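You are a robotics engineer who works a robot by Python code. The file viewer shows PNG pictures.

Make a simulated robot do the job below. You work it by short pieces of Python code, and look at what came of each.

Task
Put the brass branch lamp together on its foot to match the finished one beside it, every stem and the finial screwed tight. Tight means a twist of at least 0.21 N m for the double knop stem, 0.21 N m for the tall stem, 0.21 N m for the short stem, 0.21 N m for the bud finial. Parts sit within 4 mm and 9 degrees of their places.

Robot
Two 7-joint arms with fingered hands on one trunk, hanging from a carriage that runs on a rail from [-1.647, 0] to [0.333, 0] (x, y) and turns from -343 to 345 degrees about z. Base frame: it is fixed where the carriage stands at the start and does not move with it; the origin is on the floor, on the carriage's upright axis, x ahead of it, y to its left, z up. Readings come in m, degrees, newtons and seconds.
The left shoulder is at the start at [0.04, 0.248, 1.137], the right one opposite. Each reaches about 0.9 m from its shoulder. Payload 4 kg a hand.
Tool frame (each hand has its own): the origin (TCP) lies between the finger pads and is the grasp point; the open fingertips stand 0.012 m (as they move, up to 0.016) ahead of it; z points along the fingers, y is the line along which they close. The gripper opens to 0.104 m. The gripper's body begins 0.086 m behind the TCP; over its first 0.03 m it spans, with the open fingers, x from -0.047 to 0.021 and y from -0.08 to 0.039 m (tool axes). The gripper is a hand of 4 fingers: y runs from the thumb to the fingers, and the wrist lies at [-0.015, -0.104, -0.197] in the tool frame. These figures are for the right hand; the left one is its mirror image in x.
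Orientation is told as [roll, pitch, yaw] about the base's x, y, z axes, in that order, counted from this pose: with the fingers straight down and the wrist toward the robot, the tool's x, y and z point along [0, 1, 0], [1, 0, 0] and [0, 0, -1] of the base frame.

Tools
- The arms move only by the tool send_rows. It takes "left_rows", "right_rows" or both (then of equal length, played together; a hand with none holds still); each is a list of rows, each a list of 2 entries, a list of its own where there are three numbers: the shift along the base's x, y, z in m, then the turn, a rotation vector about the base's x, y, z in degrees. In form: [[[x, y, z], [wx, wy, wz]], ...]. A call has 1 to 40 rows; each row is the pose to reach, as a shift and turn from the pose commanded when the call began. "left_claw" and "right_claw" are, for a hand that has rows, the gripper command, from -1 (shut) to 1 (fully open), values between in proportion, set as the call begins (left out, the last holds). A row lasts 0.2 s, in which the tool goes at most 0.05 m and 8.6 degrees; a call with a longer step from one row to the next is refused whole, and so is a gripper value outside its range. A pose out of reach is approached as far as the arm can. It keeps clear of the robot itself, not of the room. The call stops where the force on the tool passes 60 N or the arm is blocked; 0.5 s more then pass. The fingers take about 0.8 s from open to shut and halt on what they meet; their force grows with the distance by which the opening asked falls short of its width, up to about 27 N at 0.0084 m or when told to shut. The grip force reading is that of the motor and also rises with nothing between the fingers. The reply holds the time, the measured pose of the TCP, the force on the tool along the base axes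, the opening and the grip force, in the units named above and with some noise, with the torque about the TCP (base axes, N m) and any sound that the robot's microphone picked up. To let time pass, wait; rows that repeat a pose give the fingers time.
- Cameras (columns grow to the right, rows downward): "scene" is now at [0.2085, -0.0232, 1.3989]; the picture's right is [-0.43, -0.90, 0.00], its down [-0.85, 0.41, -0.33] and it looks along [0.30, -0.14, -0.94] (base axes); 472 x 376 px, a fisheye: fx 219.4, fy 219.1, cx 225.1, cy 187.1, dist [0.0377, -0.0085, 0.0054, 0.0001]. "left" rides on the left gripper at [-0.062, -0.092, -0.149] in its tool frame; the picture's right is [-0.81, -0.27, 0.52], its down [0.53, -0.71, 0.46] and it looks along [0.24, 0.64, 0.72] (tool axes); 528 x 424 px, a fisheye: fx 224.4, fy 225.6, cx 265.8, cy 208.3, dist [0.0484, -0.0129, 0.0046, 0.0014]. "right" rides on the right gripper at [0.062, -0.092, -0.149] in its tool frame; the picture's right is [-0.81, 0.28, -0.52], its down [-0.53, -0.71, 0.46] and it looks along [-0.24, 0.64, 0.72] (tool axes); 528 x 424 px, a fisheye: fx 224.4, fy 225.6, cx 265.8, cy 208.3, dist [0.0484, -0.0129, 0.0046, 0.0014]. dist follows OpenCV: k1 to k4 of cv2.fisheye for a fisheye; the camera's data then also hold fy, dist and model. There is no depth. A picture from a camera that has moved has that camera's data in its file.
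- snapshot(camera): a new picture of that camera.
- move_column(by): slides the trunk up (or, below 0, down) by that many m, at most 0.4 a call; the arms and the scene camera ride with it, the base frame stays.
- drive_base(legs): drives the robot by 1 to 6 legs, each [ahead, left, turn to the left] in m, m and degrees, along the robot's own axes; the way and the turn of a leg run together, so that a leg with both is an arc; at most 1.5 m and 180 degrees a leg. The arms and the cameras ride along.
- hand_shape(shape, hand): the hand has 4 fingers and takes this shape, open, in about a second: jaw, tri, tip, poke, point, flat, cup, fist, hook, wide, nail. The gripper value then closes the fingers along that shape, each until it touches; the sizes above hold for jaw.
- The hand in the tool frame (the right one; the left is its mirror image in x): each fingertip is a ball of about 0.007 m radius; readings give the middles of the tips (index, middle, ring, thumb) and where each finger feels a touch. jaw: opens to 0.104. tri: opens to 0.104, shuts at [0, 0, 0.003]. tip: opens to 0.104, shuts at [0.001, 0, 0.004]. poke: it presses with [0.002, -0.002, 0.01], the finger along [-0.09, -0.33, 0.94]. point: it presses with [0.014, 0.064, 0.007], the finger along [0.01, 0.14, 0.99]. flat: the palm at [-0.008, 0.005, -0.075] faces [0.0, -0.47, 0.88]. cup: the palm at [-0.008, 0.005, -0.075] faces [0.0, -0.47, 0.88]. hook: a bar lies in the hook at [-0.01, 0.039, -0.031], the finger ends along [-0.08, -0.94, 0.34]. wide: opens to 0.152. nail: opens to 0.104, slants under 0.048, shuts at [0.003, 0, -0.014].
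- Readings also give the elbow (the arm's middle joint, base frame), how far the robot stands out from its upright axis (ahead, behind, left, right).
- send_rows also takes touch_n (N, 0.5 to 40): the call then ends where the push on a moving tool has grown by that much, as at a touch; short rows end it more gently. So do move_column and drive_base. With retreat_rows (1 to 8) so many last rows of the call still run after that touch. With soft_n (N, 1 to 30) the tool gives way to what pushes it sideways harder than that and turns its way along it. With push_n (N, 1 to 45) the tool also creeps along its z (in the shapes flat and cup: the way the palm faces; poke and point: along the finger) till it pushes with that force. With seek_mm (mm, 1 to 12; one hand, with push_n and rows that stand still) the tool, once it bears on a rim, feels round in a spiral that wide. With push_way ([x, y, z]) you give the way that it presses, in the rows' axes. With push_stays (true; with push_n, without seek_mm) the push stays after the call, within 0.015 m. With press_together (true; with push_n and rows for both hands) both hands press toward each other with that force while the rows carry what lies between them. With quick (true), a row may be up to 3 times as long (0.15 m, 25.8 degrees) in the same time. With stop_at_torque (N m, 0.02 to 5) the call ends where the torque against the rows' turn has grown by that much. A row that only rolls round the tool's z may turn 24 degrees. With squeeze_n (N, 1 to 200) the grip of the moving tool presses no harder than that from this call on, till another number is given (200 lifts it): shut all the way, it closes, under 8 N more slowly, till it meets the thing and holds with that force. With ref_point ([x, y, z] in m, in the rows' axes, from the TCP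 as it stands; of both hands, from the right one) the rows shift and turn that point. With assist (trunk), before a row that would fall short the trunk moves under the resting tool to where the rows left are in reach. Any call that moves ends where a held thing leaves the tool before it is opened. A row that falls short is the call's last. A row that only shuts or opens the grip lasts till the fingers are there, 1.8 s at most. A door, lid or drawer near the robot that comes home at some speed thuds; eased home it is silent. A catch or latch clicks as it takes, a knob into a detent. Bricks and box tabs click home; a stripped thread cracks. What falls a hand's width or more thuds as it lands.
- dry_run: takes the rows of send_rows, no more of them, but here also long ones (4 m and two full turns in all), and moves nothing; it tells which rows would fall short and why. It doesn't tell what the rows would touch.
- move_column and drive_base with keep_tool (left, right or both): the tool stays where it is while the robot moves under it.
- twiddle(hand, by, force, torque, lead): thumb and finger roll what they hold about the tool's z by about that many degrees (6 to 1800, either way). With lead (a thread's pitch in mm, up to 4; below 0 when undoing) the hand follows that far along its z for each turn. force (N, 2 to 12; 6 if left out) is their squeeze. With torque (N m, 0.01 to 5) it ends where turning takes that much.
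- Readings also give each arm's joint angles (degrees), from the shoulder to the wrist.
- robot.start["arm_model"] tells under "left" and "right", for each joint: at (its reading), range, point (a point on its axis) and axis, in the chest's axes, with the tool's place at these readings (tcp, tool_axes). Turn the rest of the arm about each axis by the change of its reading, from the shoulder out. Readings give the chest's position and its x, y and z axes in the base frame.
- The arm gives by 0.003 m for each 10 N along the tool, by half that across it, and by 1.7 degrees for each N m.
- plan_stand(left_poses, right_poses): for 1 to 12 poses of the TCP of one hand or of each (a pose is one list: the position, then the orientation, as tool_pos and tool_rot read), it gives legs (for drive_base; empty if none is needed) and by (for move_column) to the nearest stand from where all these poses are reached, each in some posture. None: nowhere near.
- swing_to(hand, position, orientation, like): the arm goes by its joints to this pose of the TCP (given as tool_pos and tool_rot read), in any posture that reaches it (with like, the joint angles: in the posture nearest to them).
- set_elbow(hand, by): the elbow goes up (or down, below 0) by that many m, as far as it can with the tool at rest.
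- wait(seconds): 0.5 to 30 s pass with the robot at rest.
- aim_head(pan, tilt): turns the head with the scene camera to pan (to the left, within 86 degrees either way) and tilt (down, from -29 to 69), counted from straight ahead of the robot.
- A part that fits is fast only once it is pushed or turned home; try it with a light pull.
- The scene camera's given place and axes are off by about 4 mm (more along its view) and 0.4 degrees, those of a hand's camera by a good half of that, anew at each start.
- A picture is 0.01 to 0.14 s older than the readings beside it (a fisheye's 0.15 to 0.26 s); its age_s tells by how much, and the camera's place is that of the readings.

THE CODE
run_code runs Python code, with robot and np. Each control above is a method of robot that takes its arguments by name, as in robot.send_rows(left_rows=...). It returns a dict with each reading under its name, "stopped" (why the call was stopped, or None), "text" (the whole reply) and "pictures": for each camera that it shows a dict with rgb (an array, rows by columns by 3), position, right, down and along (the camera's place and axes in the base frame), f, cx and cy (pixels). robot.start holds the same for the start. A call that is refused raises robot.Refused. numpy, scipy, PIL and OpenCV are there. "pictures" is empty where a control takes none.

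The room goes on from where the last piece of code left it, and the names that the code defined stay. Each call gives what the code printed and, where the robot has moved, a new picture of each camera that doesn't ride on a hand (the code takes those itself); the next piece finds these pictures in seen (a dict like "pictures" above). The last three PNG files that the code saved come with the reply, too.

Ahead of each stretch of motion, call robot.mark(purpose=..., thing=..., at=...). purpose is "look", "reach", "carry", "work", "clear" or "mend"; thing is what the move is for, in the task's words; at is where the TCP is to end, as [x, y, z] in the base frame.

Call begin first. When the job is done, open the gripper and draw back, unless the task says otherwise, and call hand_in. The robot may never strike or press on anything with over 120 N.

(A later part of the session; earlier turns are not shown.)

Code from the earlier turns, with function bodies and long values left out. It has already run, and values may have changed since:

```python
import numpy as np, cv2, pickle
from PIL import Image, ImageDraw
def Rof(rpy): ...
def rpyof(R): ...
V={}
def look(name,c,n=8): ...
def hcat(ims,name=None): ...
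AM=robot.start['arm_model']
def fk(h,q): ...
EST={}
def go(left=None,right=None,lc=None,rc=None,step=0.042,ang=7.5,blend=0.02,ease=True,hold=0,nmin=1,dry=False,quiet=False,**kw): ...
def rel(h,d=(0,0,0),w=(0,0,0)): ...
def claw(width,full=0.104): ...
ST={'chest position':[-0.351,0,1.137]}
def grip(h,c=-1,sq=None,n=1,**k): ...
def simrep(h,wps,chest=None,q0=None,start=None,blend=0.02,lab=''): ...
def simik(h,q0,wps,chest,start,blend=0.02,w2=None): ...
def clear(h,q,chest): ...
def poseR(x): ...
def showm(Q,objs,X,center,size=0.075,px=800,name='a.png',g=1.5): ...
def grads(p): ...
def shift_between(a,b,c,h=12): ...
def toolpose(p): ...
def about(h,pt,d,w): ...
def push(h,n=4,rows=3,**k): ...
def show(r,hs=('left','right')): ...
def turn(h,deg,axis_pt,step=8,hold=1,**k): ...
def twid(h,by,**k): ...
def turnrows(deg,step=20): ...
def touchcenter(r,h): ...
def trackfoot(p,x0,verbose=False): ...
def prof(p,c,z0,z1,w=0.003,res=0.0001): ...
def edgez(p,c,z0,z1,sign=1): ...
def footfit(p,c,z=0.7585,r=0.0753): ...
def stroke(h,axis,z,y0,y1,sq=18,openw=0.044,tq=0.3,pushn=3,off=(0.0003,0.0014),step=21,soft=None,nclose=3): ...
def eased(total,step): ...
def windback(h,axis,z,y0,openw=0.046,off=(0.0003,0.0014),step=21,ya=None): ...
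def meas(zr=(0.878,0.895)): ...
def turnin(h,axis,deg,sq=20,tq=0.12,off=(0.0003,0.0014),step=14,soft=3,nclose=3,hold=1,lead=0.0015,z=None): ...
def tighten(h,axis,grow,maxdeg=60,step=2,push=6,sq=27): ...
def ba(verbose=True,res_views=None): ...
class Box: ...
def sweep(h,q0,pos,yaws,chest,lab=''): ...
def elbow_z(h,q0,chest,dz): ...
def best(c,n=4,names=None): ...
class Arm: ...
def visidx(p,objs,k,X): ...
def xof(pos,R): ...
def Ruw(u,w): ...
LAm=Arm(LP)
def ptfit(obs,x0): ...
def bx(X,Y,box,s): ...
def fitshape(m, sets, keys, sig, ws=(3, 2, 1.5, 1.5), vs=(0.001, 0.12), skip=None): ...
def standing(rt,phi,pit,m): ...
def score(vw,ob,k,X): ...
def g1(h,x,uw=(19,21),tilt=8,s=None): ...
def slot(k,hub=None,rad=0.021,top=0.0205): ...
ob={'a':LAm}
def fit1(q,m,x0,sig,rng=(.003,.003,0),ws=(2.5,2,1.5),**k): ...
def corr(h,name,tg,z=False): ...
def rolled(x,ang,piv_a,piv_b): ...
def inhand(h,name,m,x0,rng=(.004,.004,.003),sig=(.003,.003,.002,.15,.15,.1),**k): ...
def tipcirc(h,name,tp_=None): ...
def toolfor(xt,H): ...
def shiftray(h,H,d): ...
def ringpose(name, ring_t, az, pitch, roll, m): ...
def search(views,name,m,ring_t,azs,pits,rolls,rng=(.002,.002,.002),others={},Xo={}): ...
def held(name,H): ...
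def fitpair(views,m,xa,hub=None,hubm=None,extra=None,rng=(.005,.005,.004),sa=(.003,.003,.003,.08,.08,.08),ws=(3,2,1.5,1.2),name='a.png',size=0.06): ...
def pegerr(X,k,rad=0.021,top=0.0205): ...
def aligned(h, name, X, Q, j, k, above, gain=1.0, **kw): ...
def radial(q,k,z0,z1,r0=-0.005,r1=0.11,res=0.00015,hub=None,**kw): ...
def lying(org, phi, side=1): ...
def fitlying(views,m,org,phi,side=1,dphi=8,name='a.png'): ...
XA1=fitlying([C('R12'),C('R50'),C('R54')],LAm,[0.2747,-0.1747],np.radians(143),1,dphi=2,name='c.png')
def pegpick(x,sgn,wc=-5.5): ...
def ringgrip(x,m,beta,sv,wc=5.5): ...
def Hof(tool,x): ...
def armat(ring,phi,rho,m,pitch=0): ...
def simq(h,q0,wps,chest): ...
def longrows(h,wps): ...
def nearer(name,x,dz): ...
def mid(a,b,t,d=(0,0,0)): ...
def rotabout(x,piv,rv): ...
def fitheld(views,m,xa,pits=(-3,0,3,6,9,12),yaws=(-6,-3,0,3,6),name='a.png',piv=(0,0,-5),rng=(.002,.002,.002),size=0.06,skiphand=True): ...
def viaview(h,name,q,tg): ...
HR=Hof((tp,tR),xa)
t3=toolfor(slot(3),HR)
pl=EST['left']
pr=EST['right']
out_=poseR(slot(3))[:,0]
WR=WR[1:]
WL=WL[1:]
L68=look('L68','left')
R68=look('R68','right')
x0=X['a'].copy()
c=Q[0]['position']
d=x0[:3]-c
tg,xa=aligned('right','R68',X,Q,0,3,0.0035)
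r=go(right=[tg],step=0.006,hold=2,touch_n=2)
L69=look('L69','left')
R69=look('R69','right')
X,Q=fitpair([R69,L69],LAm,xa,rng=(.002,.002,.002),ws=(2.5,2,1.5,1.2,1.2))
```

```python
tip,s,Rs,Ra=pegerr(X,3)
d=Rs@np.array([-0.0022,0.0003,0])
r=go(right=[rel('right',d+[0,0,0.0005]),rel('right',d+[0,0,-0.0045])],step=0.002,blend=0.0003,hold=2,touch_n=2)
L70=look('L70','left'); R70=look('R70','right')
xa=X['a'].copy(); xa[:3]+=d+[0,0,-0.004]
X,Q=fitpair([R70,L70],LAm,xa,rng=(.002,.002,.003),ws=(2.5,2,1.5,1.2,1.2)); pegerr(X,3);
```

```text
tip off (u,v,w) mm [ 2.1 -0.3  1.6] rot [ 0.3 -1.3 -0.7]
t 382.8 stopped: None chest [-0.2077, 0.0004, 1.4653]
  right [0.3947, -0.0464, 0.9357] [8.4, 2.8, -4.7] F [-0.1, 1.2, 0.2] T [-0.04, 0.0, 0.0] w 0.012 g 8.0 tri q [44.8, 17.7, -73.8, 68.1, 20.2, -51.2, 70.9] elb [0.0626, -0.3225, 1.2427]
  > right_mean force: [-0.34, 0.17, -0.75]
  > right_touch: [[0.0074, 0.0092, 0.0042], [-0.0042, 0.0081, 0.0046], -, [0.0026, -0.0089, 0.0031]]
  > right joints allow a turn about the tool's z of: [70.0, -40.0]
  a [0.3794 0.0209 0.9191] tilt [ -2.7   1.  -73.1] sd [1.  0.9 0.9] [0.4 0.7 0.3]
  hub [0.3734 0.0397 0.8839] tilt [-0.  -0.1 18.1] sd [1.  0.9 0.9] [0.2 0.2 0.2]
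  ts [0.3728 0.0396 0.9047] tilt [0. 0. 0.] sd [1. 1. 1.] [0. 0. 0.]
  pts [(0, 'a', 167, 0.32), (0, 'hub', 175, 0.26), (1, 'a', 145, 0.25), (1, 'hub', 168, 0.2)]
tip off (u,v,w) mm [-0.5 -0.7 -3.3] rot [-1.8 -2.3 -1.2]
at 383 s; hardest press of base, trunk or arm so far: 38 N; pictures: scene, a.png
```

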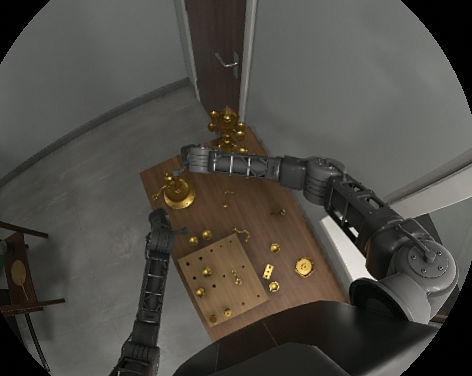

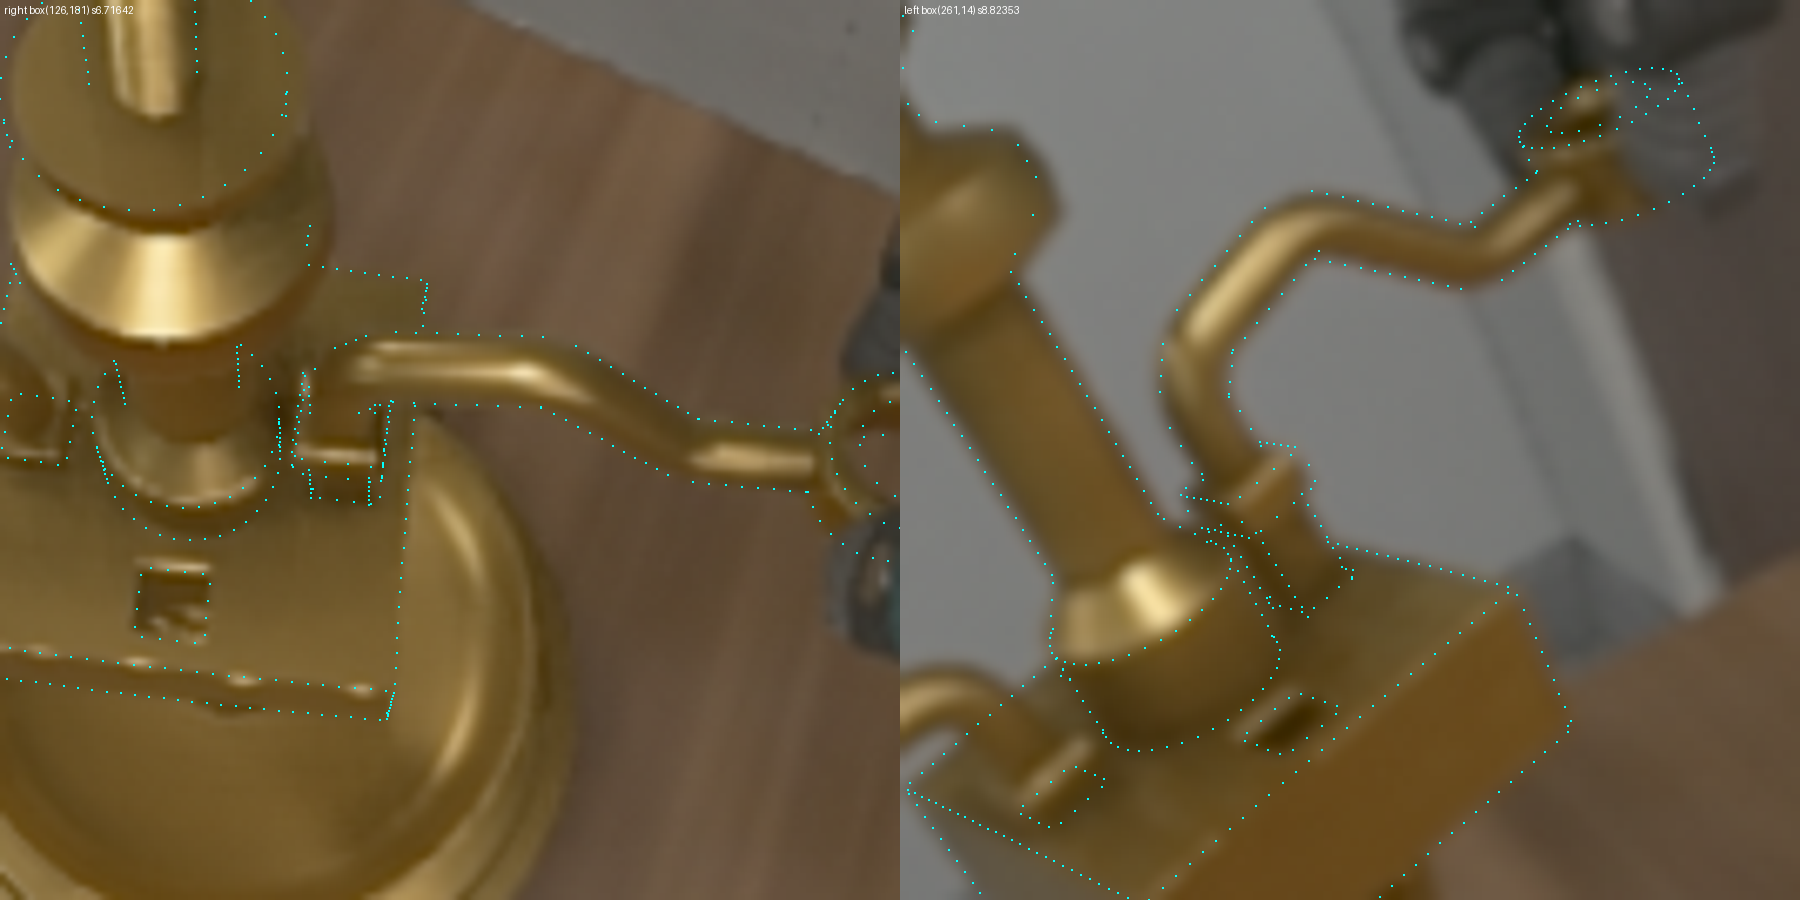

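```python
tip,s,Rs,Ra=pegerr(X,3)
d=Rs@np.array([0.0012,0.0008,0])
r=go(right=[rel('right',d+[0,0,-0.0175])],step=0.0035,hold=2,touch_n=2.5)
L71=look('L71','left'); R71=look('R71','right')
xa=slot(3,X['hub']); xa[2]+=0.002
X,Q=fitpair([R71,L71],LAm,xa,rng=(.002,.002,.004),ws=(2.5,2,1.5,1.2,1.2)); pegerr(X,3);
```

```text
tip off (u,v,w) mm [-0.5 -0.7 -3.3] rot [-1.8 -2.3 -1.2]
t 384.8 stopped: None chest [-0.2077, 0.0004, 1.4653]
  right [0.3955, -0.0493, 0.9193] [8.4, 2.8, -4.7] F [0.0, -0.9, -1.1] T [0.02, 0.01, 0.02] w 0.0119 g 8.0 tri q [44.0, 16.2, -73.9, 64.3, 19.5, -48.5, 70.6] elb [0.0597, -0.3122, 1.2421]
  > right_mean force: [-0.18, 0.45, -0.59]
  > right_touch: [[0.0071, 0.0098, 0.0042], [-0.0059, 0.0083, 0.0041], -, [0.0011, -0.009, 0.0031]]
  > right joints allow a turn about the tool's z of: [60.0, -30.0]
  a [0.3781 0.0198 0.9073] tilt [  1.    3.6 288.8] sd [1.  0.9 0.9] [0.5 0.8 0.3]
  hub [0.3735 0.0399 0.8838] tilt [-0.  -0.1 17.9] sd [1.  0.9 0.9] [0.2 0.2 0.2]
  ts [0.3728 0.0396 0.9047] tilt [0. 0. 0.] sd [1. 1. 1.] [0. 0. 0.]
  pts [(0, 'a', 140, 0.35), (0, 'hub', 171, 0.26), (1, 'a', 131, 0.24), (1, 'hub', 167, 0.31)]
tip off (u,v,w) mm [ -1.1  -2.8 -15. ] rot [-3.   2.1  0.9]
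at 385 s; hardest press of base, trunk or arm so far: 38 N; pictures: scene, a.png
```

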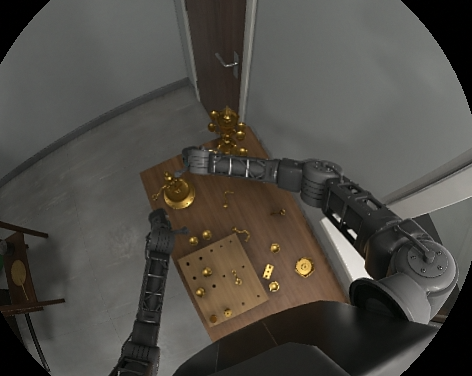

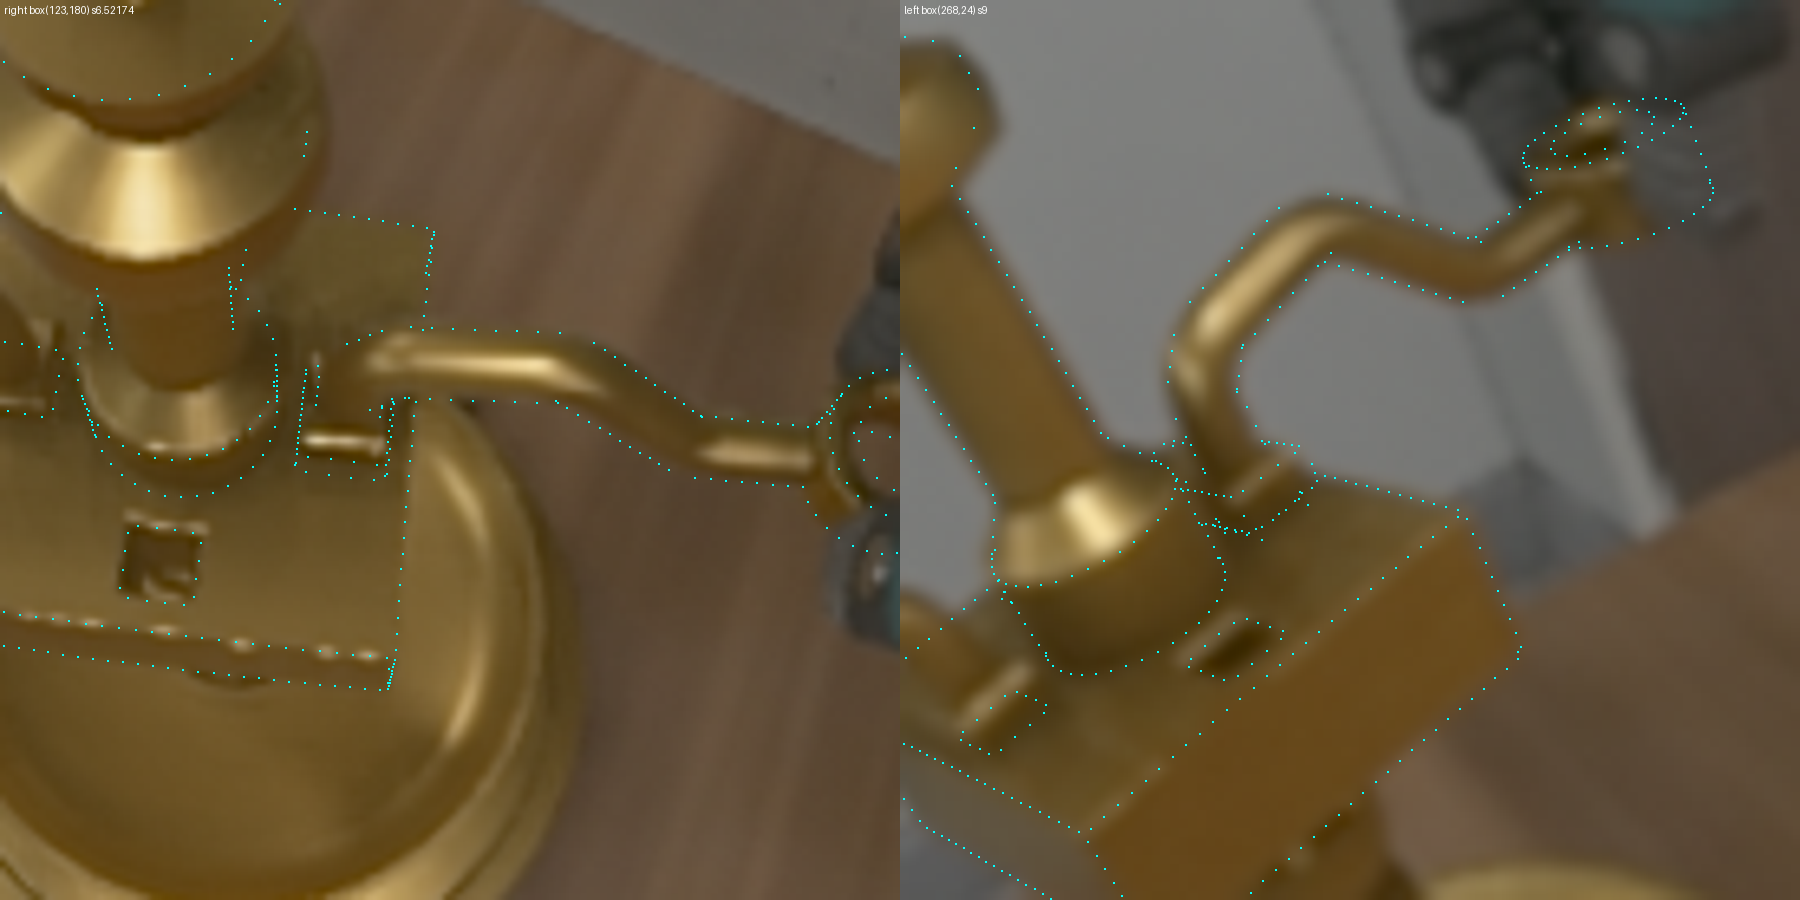

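```python
ch=np.array(ST['chest position']); gp=pegpick(XA1,-1); Hg=Hof(gp,XA1); print(gp[0],rpyof(gp[1]))
pr=EST['right']
WR=[(pr[0]+[0,0,0.04],pr[1]),([0.31,-0.075,0.955],[0,0,-30]),([0.272,-0.15,0.87],[0,0,-42]),(gp[0]+[0,0,0.03],gp[1]),gp]
for i in range(1,6): simrep('right',WR[:i])
qg=simrep('right',WR)
def hoscan(giver,qg,gp,Hg,recv,qr,rings,phis,rhos,beta,sv,m,chest):
    for ring in rings:
      for phi in phis:
        for rho in rhos:
            x=armat(ring,phi,rho,m); g=toolfor(x,Hg); rc_=ringgrip(x,m,beta,sv)
            q1,m1,a1,e1=simq(giver,qg,[(gp[0]+[0,0.02,0.06],gp[1]),g],chest); q2,m2,a2,e2=simq(recv,qr,[(rc_[0]-rc_[1][:,2]*0.04,rc_[1]),rc_],chest)
            if m1>3 and m2>3: print(ring,phi,rho,'giver',round(m1),round(a1),np.round(q1),np.round(e1[-1],2),round(e1[:,1].min(),2),'recv',round(m2),round(a2),np.round(q2),np.round(e2[-1],2))
hoscan('right',qg,gp,Hg,'left',ST['left_joint angles'],([0.22,-0.02,0.88],[0.2,0.05,0.88],[0.25,-0.08,0.88]),(80,100,120),(15,30,45),68,-1,LAm,ch)
```

```text
[ 0.2712 -0.1798  0.7672] [ -0.       4.56   -37.4019]
 right clr wall/table/lamp [0.042 0.227 0.064] end elbow [ 0.063 -0.331  1.251] q [ 45.  20. -73.  72.  21. -54.  71.] margin j2 39
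 right clr wall/table/lamp [0.037 0.227 0.064] end elbow [ 0.033 -0.331  1.222] q [ 38.  20. -74.  86.   5. -85.  96.] margin j6 30
 right clr wall/table/lamp [0.018 0.177 0.064] end elbow [-0.007 -0.355  1.203] q [ 30.  24. -73.  81.   1. -81. 109.] margin j6 30
 right clr wall/table/lamp [0.017 0.112 0.064] end elbow [-0.012 -0.35   1.198] q [ 29.  23. -74.  67.   3. -64. 105.] margin j6 30
 right clr wall/table/lamp [0.017 0.082 0.064] end elbow [-0.01  -0.327  1.191] q [ 28.  19. -75.  58.   2. -59. 106.] margin j6 30
 right clr wall/table/lamp [0.017 0.082 0.064] end elbow [-0.01  -0.327  1.191] q [ 28.  19. -75.  58.   2. -59. 106.] margin j6 30
at 385 s; hardest press of base, trunk or arm so far: 38 N; pictures: none, as the robot has not moved
```

```python
def hoscan(giver,qg,gp,Hg,recv,qr,rings,phis,rhos,beta,sv,m,chest,lim=-999):
    for ring in rings:
      for phi in phis:
        for rho in rhos:
            x=armat(ring,phi,rho,m); g=toolfor(x,Hg); rc_=ringgrip(x,m,beta,sv)
            q1,m1,a1,e1=simq(giver,qg,[(gp[0]+[0,0.02,0.06],gp[1]),g],chest); q2,m2,a2,e2=simq(recv,qr,[(rc_[0]-rc_[1][:,2]*0.04,rc_[1]),rc_],chest)
            if m1>lim and m2>lim: print(ring,phi,rho,'giver',round(m1),round(a1),np.round(q1),np.round(e1[-1],2),round(e1[:,1].min(),2),'recv',round(m2),round(a2),np.round(q2),np.round(e2[-1],2))
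hoscan('right',qg,gp,Hg,'left',ST['left_joint angles'],([0.22,-0.02,0.88],[0.3,-0.08,0.86]),(80,100,120,140),(15,35,55),68,-1,LAm,ch)
```

```text
[0.22, -0.02, 0.88] 80 15 giver -64 59 [ 17. -24. -70.   2. -59. -94. 236.] [-0.07 -0.04  1.24] -0.36 recv 14 54 [  7.  -9. -38.  75. -24. -76.  52.] [-0.1   0.18  1.15]
[0.22, -0.02, 0.88] 80 35 giver -30 59 [ 11.  -2. -71.  53. -49. -99. 202.] [-0.1  -0.21  1.15] -0.36 recv 8 54 [ 21. -15. -33.  56. -12. -87.  45.] [-0.03  0.15  1.19]
[0.22, -0.02, 0.88] 80 55 giver -10 59 [  12.    4.  -67.   69.  -34. -101.  182.] [-0.09 -0.24  1.15] -0.35 recv -126 31 [ 44. -19. -53.  20.  24. -88.  44.] [0.06 0.07 1.32]
[0.22, -0.02, 0.88] 100 15 giver -52 59 [ 12.  -1. -75.  38. -71. -87. 224.] [-0.09 -0.21  1.15] -0.37 recv 8 54 [  7. -15. -32.  71. -32. -81.  68.] [-0.1   0.15  1.16]
[0.22, -0.02, 0.88] 100 35 giver -22 59 [ 10.  11. -73.  66. -55. -84. 194.] [-0.1  -0.28  1.15] -0.36 recv 6 54 [ 20. -17. -26.  56. -16. -90.  60.] [-0.04  0.14  1.19]
[0.22, -0.02, 0.88] 100 55 giver 1 59 [ 12.  14. -71.  79. -37. -88. 171.] [-0.09 -0.3   1.15] -0.36 recv -332 54 [ 238. -165.  416.   20.  109. -436. -297.] [0.05 0.1  1.27]
[0.22, -0.02, 0.88] 120 15 giver -53 54 [ 12.  10. -76.  48. -83. -71. 225.] [-0.09 -0.28  1.15] -0.38 recv 3 54 [  8. -20. -27.  66. -38. -86.  84.] [-0.1   0.12  1.17]
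[0.22, -0.02, 0.88] 120 35 giver -19 59 [ 10.  20. -72.  72. -63. -65. 191.] [-0.1  -0.33  1.16] -0.38 recv 3 54 [ 18. -20. -19.  57. -19. -92.  75.] [-0.05  0.13  1.19]
[0.22, -0.02, 0.88] 120 55 giver 10 59 [ 13.  23. -71.  84. -38. -70. 162.] [-0.09 -0.35  1.17] -0.37 recv 4 54 [ 35. -19. -11.  30.  -1. -91.  67.] [0.03 0.14 1.23]
[0.22, -0.02, 0.88] 140 15 giver -65 35 [  15.   16.  -74.   48. -103.  -55.  237.] [-0.08 -0.31  1.16] -0.39 recv -2 54 [ 11. -25. -20.  60. -42. -90. 101.] [-0.09  0.1   1.19]
[0.22, -0.02, 0.88] 140 35 giver -22 39 [ 10.  25. -66.  72. -76. -41. 194.] [-0.1  -0.36  1.17] -0.39 recv 1 54 [ 16. -22. -12.  59. -22. -93.  89.] [-0.06  0.12  1.19]
[0.22, -0.02, 0.88] 140 55 giver 19 49 [ 15.  28. -69.  85. -39. -49. 153.] [-0.08 -0.38  1.18] -0.38 recv 5 54 [ 25. -18.  -4.  47.  -3. -95.  81.] [-0.01  0.14  1.2 ]
[0.3, -0.08, 0.86] 100 15 giver -73 59 [ 22. -11. -74.   5. -71. -74. 240.] [-0.04 -0.11  1.2 ] -0.37 recv -7 54 [ 41. -30. -27.  12. -29. -61.  84.] [0.03 0.08 1.27]
[0.3, -0.08, 0.86] 120 15 giver -73 46 [ 22.   1. -75.  17. -88. -63. 245.] [-0.04 -0.22  1.17] -0.38 recv -121 20 [ 50. -39. -20. -24. -44. -56. 113.] [0.04 0.01 1.53]
[0.3, -0.08, 0.86] 140 35 giver -40 26 [ 17.  21. -61.  54. -91. -30. 212.] [-0.06 -0.34  1.17] -0.39 recv -197 12 [ 58. -27.  -1.  -9. -18. -67. 105.] [0.12 0.1  1.46]
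at 385 s; hardest press of base, trunk or arm so far: 38 N; pictures: none, as the robot has not moved
```

```python
q_up=simrep('right',WR[:2])
for dz in(-0.05,-0.08):
    q_=elbow_z('right',q_up,ch,dz); print(dz,np.round(q_),np.round(fk('right',q_)[2][3]+ch,3))
    qg=simrep('right',WR[2:],q0=q_)
    hoscan('right',qg,gp,Hg,'left',ST['left_joint angles'],([0.22,0.04,0.88],[0.2,0.09,0.88]),(100,115,130),(25,35,45),68,-1,LAm,ch,lim=-10)
```

```text
right clr wall/table/lamp [0.037 0.227 0.064] end elbow [ 0.033 -0.331  1.222] q [ 38.  20. -74.  86.   5. -85.  96.] margin j6 30
-0.05 [ 22.  12. -51.  86. -12. -84.  80.] [-0.031 -0.291  1.173]
 right clr wall/table/lamp [0.054 0.082 0.095] end elbow [-0.057 -0.3    1.163] q [ 17.  13. -50.  58. -13. -57.  92.] margin j6 31
[0.22, 0.04, 0.88] 100 45 giver -4 57 [  1.  -2. -54.  65. -66. -77. 176.] [-0.15 -0.21  1.14] -0.32 recv 11 54 [ 24. -12. -22.  54.  -6. -95.  52.] [-0.02  0.17  1.19]
[0.22, 0.04, 0.88] 115 45 giver 3 57 [ -1.   5. -53.  71. -67. -62. 169.] [-0.15 -0.25  1.14] -0.32 recv 10 54 [ 21. -13. -16.  56.  -7. -97.  62.] [-0.03  0.17  1.18]
[0.22, 0.04, 0.88] 130 45 giver 10 45 [ -1.   9. -49.  75. -68. -45. 162.] [-0.15 -0.28  1.14] -0.32 recv 9 54 [ 19. -14. -11.  60.  -9. -97.  73.] [-0.04  0.17  1.18]
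[0.2, 0.09, 0.88] 100 45 giver -7 57 [  2.  -9. -57.  57. -67. -80. 179.] [-0.14 -0.17  1.15] -0.32 recv 14 54 [ 17.  -5. -22.  66.  -4. -99.  49.] [-0.05  0.21  1.17]
[0.2, 0.09, 0.88] 115 45 giver 0 57 [  1.  -1. -57.  66. -69. -67. 172.] [-0.15 -0.22  1.14] -0.32 recv 13 54 [  15.   -7.  -16.   68.   -6. -100.   59.] [-0.06  0.2   1.16]
[0.2, 0.09, 0.88] 130 45 giver 8 50 [  0.   5. -54.  71. -69. -50. 164.] [-0.15 -0.25  1.14] -0.32 recv 11 54 [  13.   -9.  -10.   70.   -7. -101.   69.] [-0.07  0.19  1.16]
-0.08 [  9.  -3. -31.  86. -31. -77.  63.] [-0.091 -0.216  1.15 ]
 right clr wall/table/lamp [0.122 0.082 0.095] end elbow [-0.094 -0.248  1.148] q [  8.   2. -25.  58. -29. -53.  78.] margin j2 20
[0.22, 0.04, 0.88] 100 45 giver -1 53 [ -9. -12. -35.  65. -85. -65. 173.] [-0.19 -0.17  1.15] -0.25 recv 11 54 [ 24. -12. -22.  54.  -6. -95.  52.] [-0.02  0.17  1.19]
[0.22, 0.04, 0.88] 115 45 giver 7 44 [-11.  -6. -33.  71. -86. -49. 165.] [-0.2  -0.2   1.15] -0.25 recv 10 54 [ 21. -13. -16.  56.  -7. -97.  62.] [-0.03  0.17  1.18]
[0.22, 0.04, 0.88] 130 45 giver 16 27 [-12.  -6. -25.  75. -87. -28. 156.] [-0.21 -0.2   1.15] -0.25 recv 9 54 [ 19. -14. -11.  60.  -9. -97.  73.] [-0.04  0.17  1.18]
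[0.2, 0.09, 0.88] 100 45 giver -5 53 [ -7. -16. -39.  57. -87. -70. 177.] [-0.18 -0.14  1.16] -0.25 recv 14 54 [ 17.  -5. -22.  66.  -4. -99.  49.] [-0.05  0.21  1.17]
[0.2, 0.09, 0.88] 115 45 giver 3 48 [ -9. -10. -38.  66. -87. -55. 169.] [-0.19 -0.17  1.15] -0.25 recv 13 54 [  15.   -7.  -16.   68.   -6. -100.   59.] [-0.06  0.2   1.16]
[0.2, 0.09, 0.88] 130 45 giver 12 34 [-11.  -7. -33.  71. -88. -36. 160.] [-0.2  -0.19  1.15] -0.25 recv 11 54 [  13.   -9.  -10.   70.   -7. -101.   69.] [-0.07  0.19  1.16]
at 385 s; hardest press of base, trunk or arm so far: 38 N; pictures: none, as the robot has not moved
```

```python
WR=[(pr[0]+[0,0,0.035],pr[1]),([0.32,-0.07,0.945],[0,0,-32]),([0.275,-0.125,0.865],[0,0,-48]),(gp[0]+[0,0,0.028],gp[1])]
qg=simrep('right',WR+[gp])
hoscan('right',qg,gp,Hg,'left',ST['left_joint angles'],([0.22,0.06,0.88],[0.2,0.10,0.88],[0.17,0.08,0.88]),(125,135,145),(45,55),68,-1,LAm,ch,lim=0)
```

```text
right clr wall/table/lamp [0.028 0.082 0.064] end elbow [-0.01  -0.327  1.191] q [ 28.  19. -75.  58.   2. -59. 106.] margin j6 30
[0.22, 0.06, 0.88] 125 55 giver 12 59 [ 16.  13. -75.  76. -39. -69. 160.] [-0.07 -0.29  1.16] -0.35 recv 12 54 [ 26. -11.  -9.  49.   1. -99.  65.] [-0.    0.18  1.19]
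[0.22, 0.06, 0.88] 135 45 giver 1 54 [ 15.  16. -73.  73. -53. -54. 171.] [-0.08 -0.31  1.16] -0.36 recv 10 54 [ 17. -13.  -8.  63.  -8. -98.  75.] [-0.05  0.17  1.17]
[0.22, 0.06, 0.88] 135 55 giver 17 59 [ 17.  16. -74.  77. -39. -59. 155.] [-0.06 -0.31  1.16] -0.36 recv 12 54 [  22.  -11.   -5.   54.    0. -100.   71.] [-0.02  0.18  1.18]
[0.22, 0.06, 0.88] 145 45 giver 5 41 [ 15.  18. -70.  73. -55. -41. 167.] [-0.08 -0.32  1.16] -0.36 recv 9 54 [ 15. -14.  -5.  66.  -9. -99.  82.] [-0.06  0.17  1.17]
[0.22, 0.06, 0.88] 145 55 giver 23 48 [ 18.  18. -72.  77. -38. -48. 149.] [-0.06 -0.32  1.17] -0.36 recv 11 54 [  19.  -12.   -1.   59.    0. -100.   78.] [-0.03  0.18  1.18]
[0.2, 0.1, 0.88] 125 55 giver 11 59 [ 16.   8. -77.  73. -40. -72. 161.] [-0.07 -0.26  1.15] -0.35 recv 10 54 [  19.   -7.   -9.   60.    2. -103.   62.] [-0.03  0.21  1.17]
[0.2, 0.1, 0.88] 135 45 giver 1 57 [ 15.  11. -76.  70. -53. -58. 171.] [-0.08 -0.28  1.15] -0.36 recv 11 54 [  11.   -9.   -8.   72.   -7. -101.   72.] [-0.07  0.19  1.16]
[0.2, 0.1, 0.88] 135 55 giver 16 59 [ 17.  11. -77.  75. -40. -63. 156.] [-0.07 -0.28  1.16] -0.35 recv 10 54 [  17.   -7.   -5.   63.    2. -103.   68.] [-0.05  0.2   1.17]
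[0.2, 0.1, 0.88] 145 45 giver 5 46 [ 15.  14. -74.  71. -55. -46. 167.] [-0.07 -0.3   1.16] -0.36 recv 10 54 [  10.  -11.   -4.   74.   -7. -101.   78.] [-0.08  0.19  1.16]
[0.2, 0.1, 0.88] 145 55 giver 22 52 [ 18.  14. -75.  75. -39. -52. 150.] [-0.06 -0.3   1.16] -0.35 recv 9 54 [  14.   -9.   -1.   67.    2. -103.   75.] [-0.06  0.2   1.16]
[0.17, 0.08, 0.88] 125 55 giver 10 59 [ 13.  12. -78.  79. -42. -74. 162.] [-0.09 -0.29  1.15] -0.36 recv 8 54 [  13.   -8.  -10.   67.    0. -105.   63.] [-0.06  0.2   1.16]
[0.17, 0.08, 0.88] 135 45 giver 1 59 [ 12.  16. -77.  76. -55. -60. 171.] [-0.1  -0.31  1.15] -0.36 recv 10 54 [   6.  -11.   -9.   77.   -9. -102.   73.] [-0.1   0.18  1.15]
[0.17, 0.08, 0.88] 135 55 giver 15 59 [ 14.  16. -77.  81. -42. -65. 157.] [-0.08 -0.31  1.16] -0.36 recv 8 54 [  11.   -9.   -6.   70.    0. -104.   70.] [-0.08  0.19  1.16]
[0.17, 0.08, 0.88] 145 45 giver 4 48 [ 12.  18. -74.  77. -57. -48. 168.] [-0.09 -0.32  1.16] -0.37 recv 10 54 [   4.  -13.   -6.   80.   -9. -101.   80.] [-0.11  0.17  1.15]
[0.17, 0.08, 0.88] 145 55 giver 21 54 [ 15.  19. -76.  82. -41. -54. 151.] [-0.08 -0.32  1.16] -0.36 recv 8 54 [   8.  -11.   -2.   74.   -0. -104.   76.] [-0.09  0.19  1.15]
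at 385 s; hardest press of base, trunk or arm so far: 38 N; pictures: none, as the robot has not moved
```

```python
robot.mark(purpose='clear',thing='long arm',at=[0.395,-0.049,0.955])
grip('right',claw(0.032))
robot.mark(purpose='reach',thing='lying long arm, by its peg',at=[float(v) for v in gp[0]])
r=go(right=WR,hold=2); print(r['stands out'])
R72=look('R72','right'); L72=look('L72','left')
x=fit1(R72,LAm,XA1,[.002,.002,.0005,.01,.01,.02],skiphand=True)
hcat([showm([R72],ob,{'a':x},x[:3]+poseR(x)@[0.025,0,0.003],size=0.06,px=800,name=None),radial(L72,3,0.86,0.98,r0=-0.11,r1=0.11,res=0.00022).transpose(Image.FLIP_LEFT_RIGHT).transpose(Image.FLIP_LEFT_RIGHT)],'a.png')
```

```text
t 386.2 stopped: None chest [-0.2076, 0.0004, 1.4653]
  right [0.3955, -0.0492, 0.9192] [8.4, 2.8, -4.8] F [1.3, -0.4, 0.1] T [0.0, 0.02, 0.03] w 0.0313 g 0.2 tri q [44.0, 16.2, -73.9, 64.3, 19.4, -48.5, 70.6] elb [0.059, -0.3128, 1.2422]
  > right_mean force: [0.16, 0.04, -0.12]
  > right joints allow a turn about the tool's z of: [60.0, -30.0]
  tips [[0.0081, 0.0223, 0.0042], [-0.0075, 0.0228, 0.004], [-0.0248, -0.0071, -0.0562], [-0.0009, -0.0233, 0.0032]]
t 388.9 stopped: None chest [-0.2073, 0.0002, 1.4639]
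  right [0.2721, -0.181, 0.7954] [0.1, 4.1, -37.5] F [-1.3, -0.7, 0.5] T [0.03, 0.01, 0.01] w 0.0313 g 0.1 tri q [28.8, 22.7, -74.5, 66.7, 2.6, -63.6, 105.3] elb [-0.012, -0.345, 1.1942]
  > right_mean force: [0.03, -0.1, -0.25]
  > right joints allow a turn about the tool's z of: [60.0, -130.0]
[0.532, 0.094, 0.385, 0.425]
  a [ 0.2727 -0.1749  0.763 ] tilt [-79.9  59.4 147.6] sd [0.1 0.2 0.4] [0.4 0.3 0.8]
  pts [(0, 'a', 209, 0.37)]
at 389 s; hardest press of base, trunk or arm so far: 38 N; pictures: scene, a.png
```

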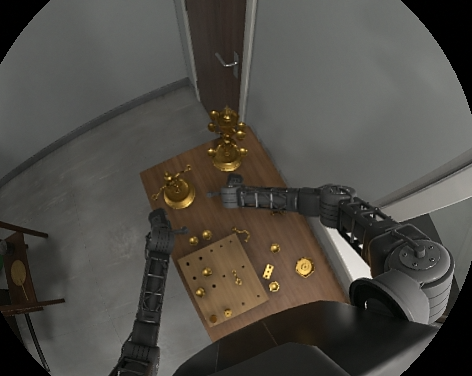

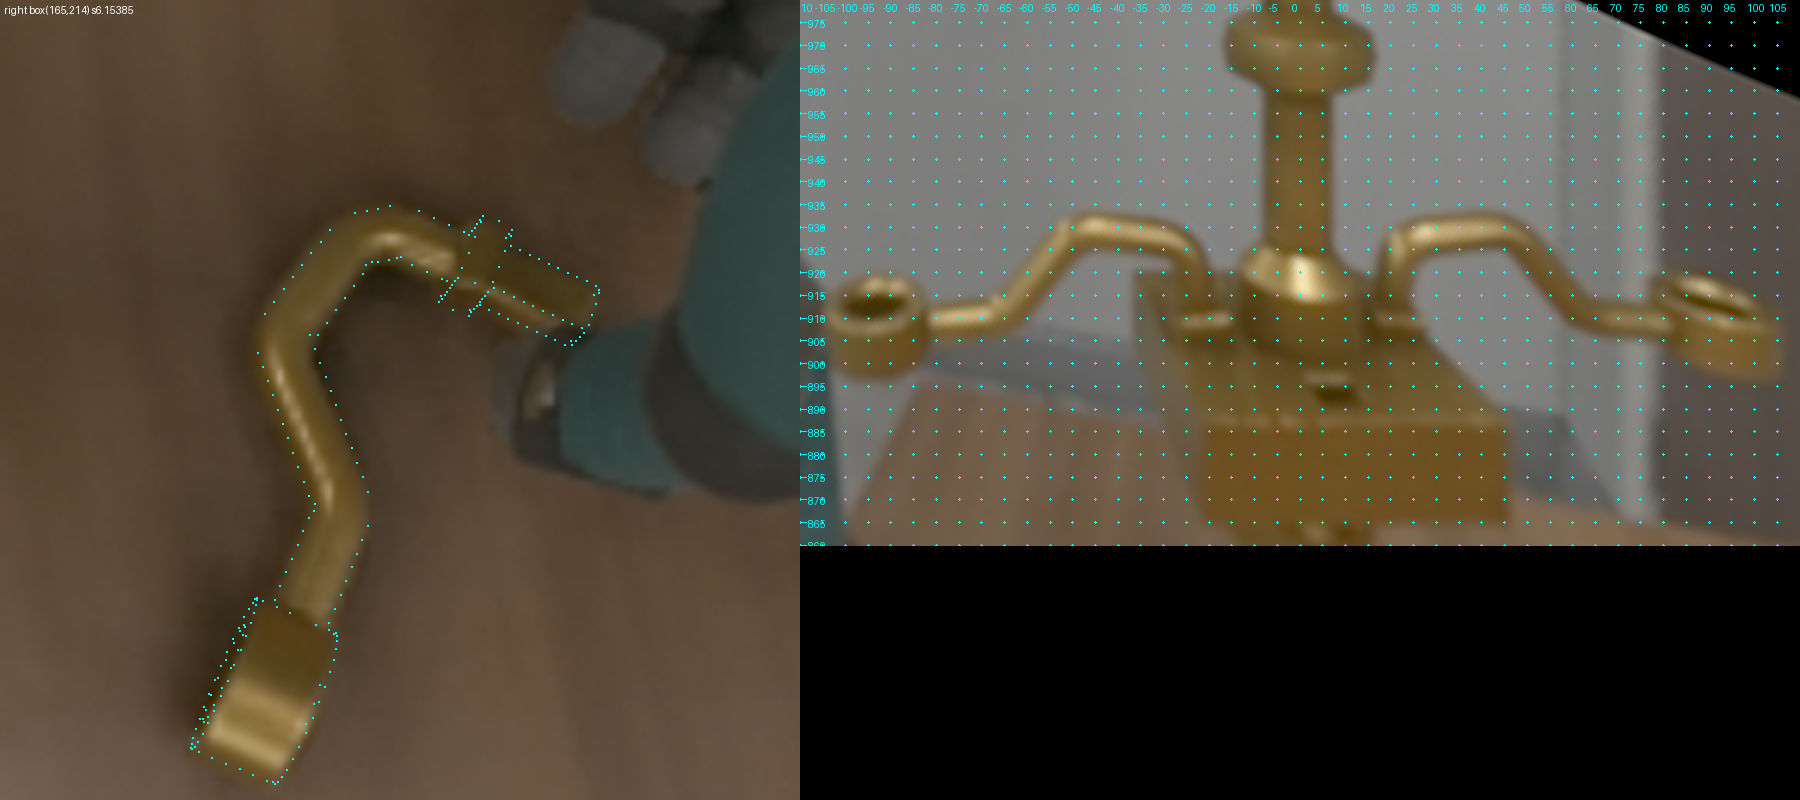

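```python
XA1=nearer('R72',x,0.001); gp=corr('right','R72',pegpick(XA1,-1)); Rg=Rof([0,2,rpyof(gp[1])[2]]); print(gp[0])
r=go(right=[(np.array([gp[0][0],gp[0][1],0.775]),Rg)],rc=claw(0.026),step=0.01,quiet=True)
r=go(right=[(np.array([gp[0][0],gp[0][1],0.767]),Rg)],step=0.0015,ease=False,touch_n=1.5)
r=grip('right',-1,sq=10)
R73=look('R73','right')
showm([R73],ob,{'a':XA1},XA1[:3]+poseR(XA1)@[0.025,0,0.003],size=0.06,px=900,name='a.png')
```

```text
[ 0.2706 -0.1795  0.7684]
t 391.4 stopped: stopped in row 4 (right hand): the force on the tool changed by as much as was asked; the commanded pose now lies on the row's line, as far along as the tool got chest [-0.2073, 0.0002, 1.4639]
  right [0.2716, -0.1787, 0.7721] [-0.1, 2.1, -37.5] F [-0.5, 0.5, 1.0] T [0.0, -0.07, -0.02] w 0.0273 g 0.0 tri q [28.0, 19.2, -75.2, 60.2, -1.4, -60.9, 107.9] elb [-0.016, -0.3286, 1.1869]
  > right_touch: [[0.0111, 0.0211, 0.0123], -, -, -]
  > right joints allow a turn about the tool's z of: [50.0, -120.0]
  > stopped in row 4 (right hand): the force on the tool changed by as much as was asked; the commanded pose now lies on the row's line, as far along as the tool got
t 393.2 stopped: None chest [-0.2073, 0.0001, 1.464]
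  right [0.2717, -0.1791, 0.7723] [-0.1, 2.1, -37.5] F [-0.1, -0.3, 1.1] T [-0.02, 0.02, 0.02] w 0.0026 g 10.3 tri q [28.0, 19.2, -75.2, 60.2, -1.4, -60.9, 107.9] elb [-0.0154, -0.3303, 1.1905]
  > right_mean force: [-0.16, -0.13, 0.65]
  > right_touch: [[0.0082, 0.0027, 0.0049], [-0.0084, 0.0009, 0.0037], -, [0.0001, -0.0069, 0.0033]]
  > right joints allow a turn about the tool's z of: [50.0, -120.0]
  tips [[0.0089, 0.0069, 0.0039], [-0.0075, 0.0059, 0.0044], [-0.0253, -0.0073, -0.0607], [-0.0002, -0.0119, 0.0029]]
at 393 s; hardest press of base, trunk or arm so far: 38 N; pictures: scene, a.png
```

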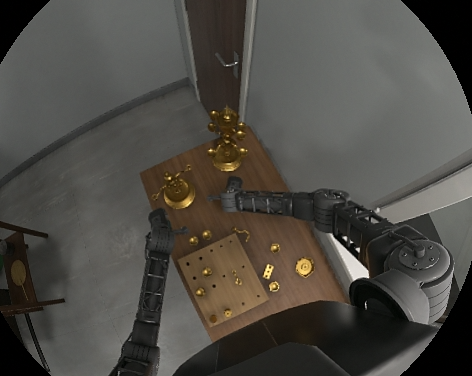

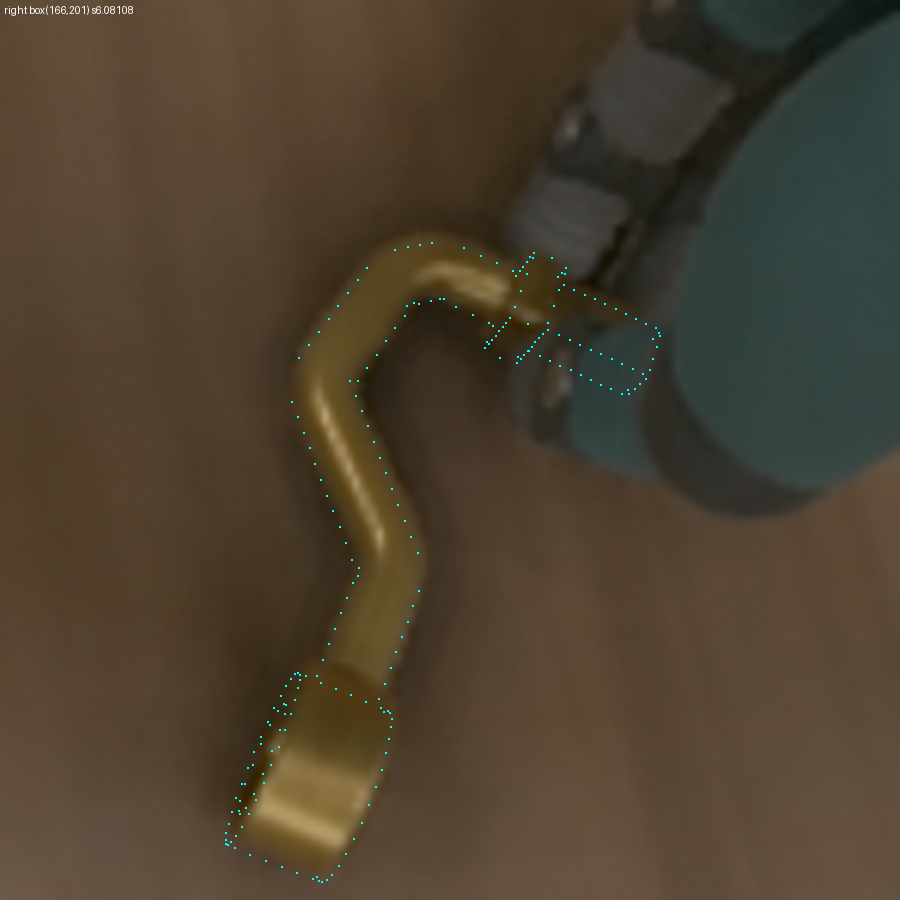

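```python
def guard(h,wps,wall=0.012,**k):
    chest=np.array(ST['chest position']); q0=ST[h+'_joint angles']; p,R,_,_=fk(h,np.array(q0)); o=simik(h,q0,wps,chest,(p+chest,R),0.02)
    cl=np.array([clear(h,q,chest) for q,e in o[::2]+o[-1:]]).min(0); Qs=np.array([q for q,e in o]); rg=np.array(AM[h]['range']); m=np.minimum(Qs-rg[:,0],rg[:,1]-Qs).min(0)
    print(h,'clr',np.round(cl,3),'q',np.round(Qs[-1]),'elb',np.round(o[-1][1],3),'margin j%d %.0f'%(m.argmin()+1,m.min()),'min|j6| %.0f'%np.abs(Qs[:,5]).min())
    assert cl[0]>wall and cl[1]>0.0 and cl[2]>0.01, 'too close'
    return Qs[-1]
Hg=Hof(toolpose(V['R73']),rotabout(XA1,(0,0,-5),[0,3,-5]))
XH=armat([0.188,0.08,0.88],133,52,LAm); g=toolfor(XH,Hg); rc_=ringgrip(XH,LAm,68,-1); back=(rc_[0]-rc_[1][:,2]*0.04,rc_[1])
print(g[0],rpyof(g[1]),back[0],rpyof(back[1]))
pl=EST['left']; pr=EST['right']
WR=[(pr[0]+[0,0.008,0.025],pr[1]),(np.array([0.255,-0.09,0.85]),mid(pr,g,0.35)[1]),g]
WL=[mid(pl,back,0.55,(-0.005,0.025,0.025)),back]
guard('right',WR); guard('left',WL)
go(left=WL,right=WR,dry=True);
```

```text
[0.2268 0.0171 0.8767] [ 47.3788   4.5156 -47.92  ] [0.2125 0.1028 0.9062] [25.6165 46.9393 76.2748]
right clr [0.022 0.084 0.104] q [ 14.  16. -74.  81. -41. -62. 160.] elb [-0.083 -0.309  1.155] margin j7 12 min|j6| 61
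left clr [0.492 0.18  0.259] q [  17.   -8.   -6.   68.   -1. -107.   68.] elb [-0.047  0.202  1.165] margin j6 8 min|j6| 55
12 rows: every row is in reach
left fingertips at the last pose, as now bent (base frame): [[0.222, 0.11, 0.886], [0.208, 0.12, 0.891], [0.224, 0.14, 0.953], [0.208, 0.086, 0.922]]
right fingertips at the last pose, as now bent (base frame): [[0.237, 0.018, 0.881], [0.227, 0.012, 0.868], [0.177, -0.02, 0.9], [0.219, 0.028, 0.876]]
at 393 s; hardest press of base, trunk or arm so far: 38 N; pictures: scene
```

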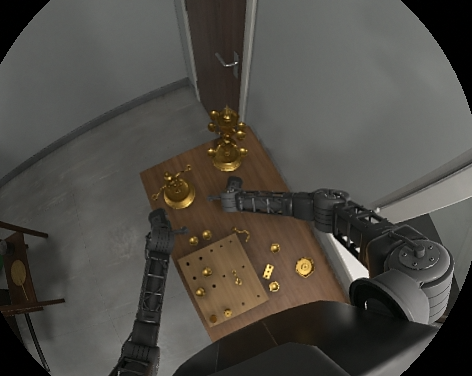

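```python
robot.mark(purpose='carry',thing='long arm, to the hand-over',at=[float(v) for v in g[0]])
r=go(left=WL,right=WR,lc=claw(0.04),step=0.036,hold=2); print(r['right_fingertips'],r['stands out'])
L74=look('L74','left'); R74=look('R74','right')
xa,Q=fitheld([L74,R74],LAm,held('R74',Hg),pits=(-6,-3,0,3,6),yaws=(-6,-3,0,3,6)); print(np.round(poseR(xa),3),np.round(poseR(XH),3))
```

```text
t 396.2 stopped: None chest [-0.2073, 0.0001, 1.4643]
  left [0.213, 0.1031, 0.9068] [25.8, 47.1, 76.2] F [-0.9, 0.7, 0.7] T [-0.01, -0.03, 0.0] w 0.0383 g 0.0 tri q [22.9, 10.9, -33.4, 68.7, 32.5, -101.8, 85.7] elb [-0.0157, 0.2932, 1.1753]
  right [0.2262, 0.0179, 0.8777] [47.7, 4.4, -47.7] F [-0.1, -0.3, -0.5] T [-0.03, -0.03, -0.02] w 0.0033 g 9.8 tri q [12.9, 15.6, -73.4, 80.5, -41.7, -60.7, 159.6] elb [-0.0897, -0.3057, 1.1567]
  > left_mean force: [0.24, -0.14, -0.08]
  > right_mean force: [-0.12, 0.1, -0.73]
  > right_touch: [[0.0083, 0.002, 0.0038], [-0.0074, 0.0009, 0.0038], -, [0.0006, -0.0067, 0.0033]]
  > left joints allow a turn about the tool's z of: [140.0, -40.0]
  > right joints allow a turn about the tool's z of: [110.0, -220.0]
[[0.0089, 0.0069, 0.0039], [-0.0075, 0.0059, 0.0044], [-0.0252, -0.0044, -0.0654], [-0.0002, -0.0119, 0.0029]] [0.569, 0.094, 0.37, 0.383]
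[(1523, 0, 3), (1500, 0, 6), (1485, 0, 0), (1438, -3, 3)]
  a [0.2324 0.0247 0.8784] tilt [-37.4  40.  135.6] sd [0.8 0.7 0.8] [0.5 0.5 0.3]
  pts [(0, 'a', 105, 0.47), (1, 'a', 157, 0.4)]
[[-0.701 -0.391  0.596]
 [ 0.712 -0.427  0.557]
 [ 0.037  0.815  0.578]] [[-0.682 -0.45   0.576]
 [ 0.731 -0.42   0.537]
 [-0.     0.788  0.616]]
at 396 s; hardest press of base, trunk or arm so far: 38 N; pictures: scene, a.png
```

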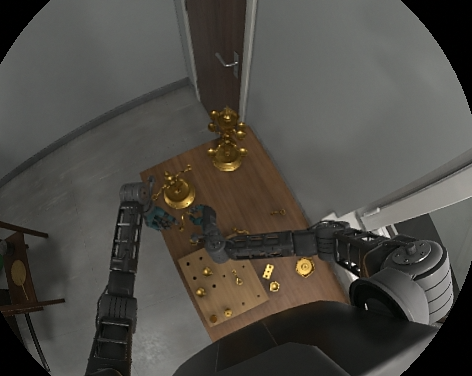

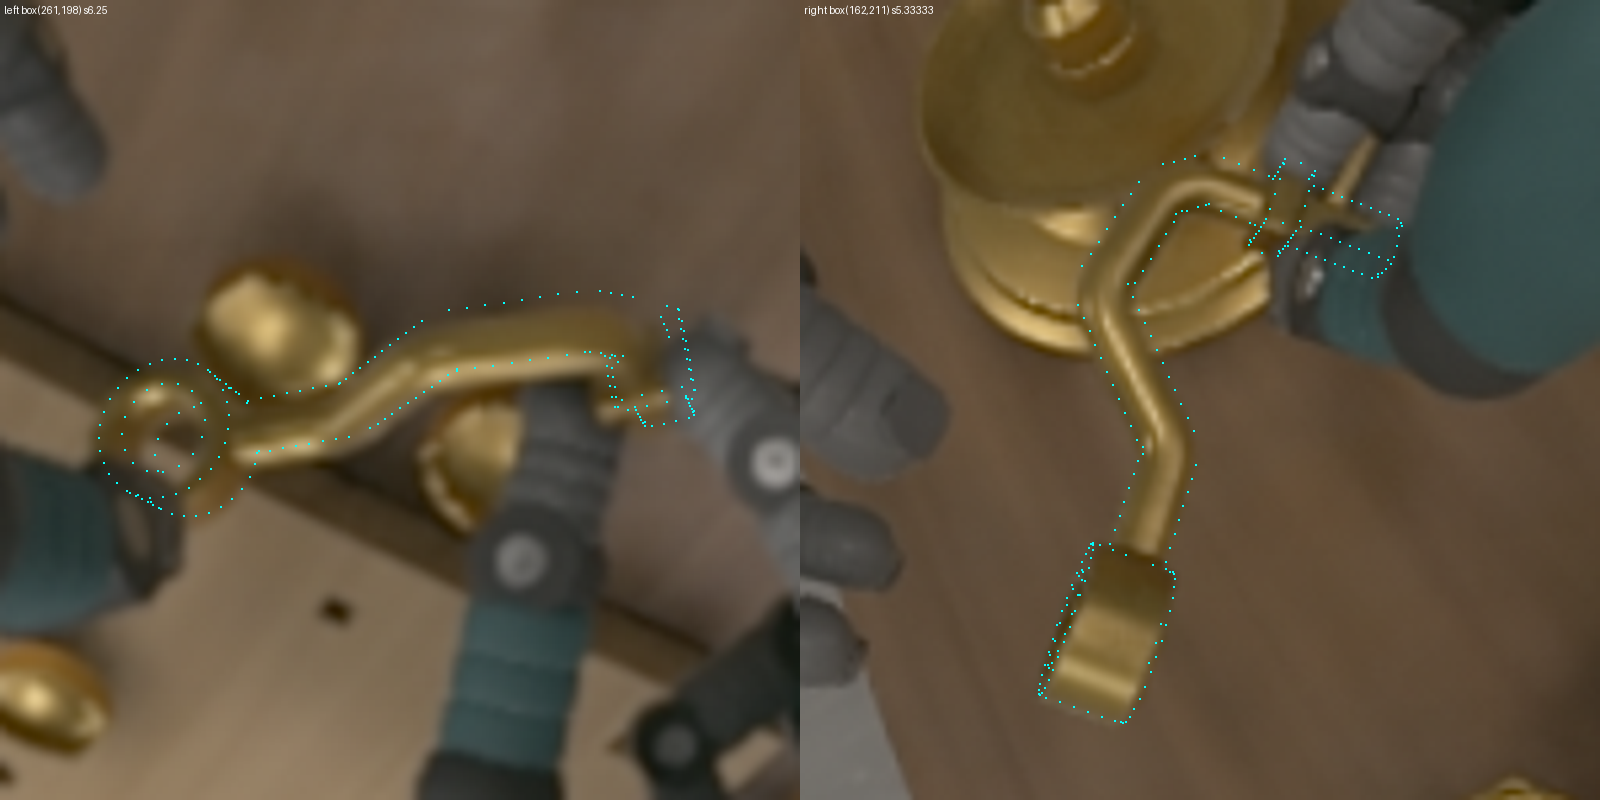

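```python
x0=xa.copy(); x0[:3]+=poseR(xa)@[0,0.003,0]
xa,Q=fitheld([L74,R74],LAm,x0,pits=(-2,0,2),yaws=(-4,-2,0,2),rng=(.003,.003,.003)); print(np.round(poseR(xa),3)); print([np.round(q['position']-v['position'],4) for q,v in zip(Q,(L74,R74))])
```

```text
[(1531, 2, 2), (1512, 0, 0), (1511, 2, -2), (1509, 0, 2)]
  a [0.2333 0.0255 0.8785] tilt [-38.6  39.4 137.3] sd [0.8 0.7 0.8] [0.5 0.4 0.4]
  pts [(0, 'a', 93, 0.45), (1, 'a', 162, 0.31)]
[[-0.719 -0.372  0.587]
 [ 0.693 -0.436  0.574]
 [ 0.042  0.82   0.571]]
[array([ 0.0002,  0.0001, -0.    ]), array([-0.    , -0.0001,  0.0001])]
at 396 s; hardest press of base, trunk or arm so far: 38 N; pictures: a.png
```

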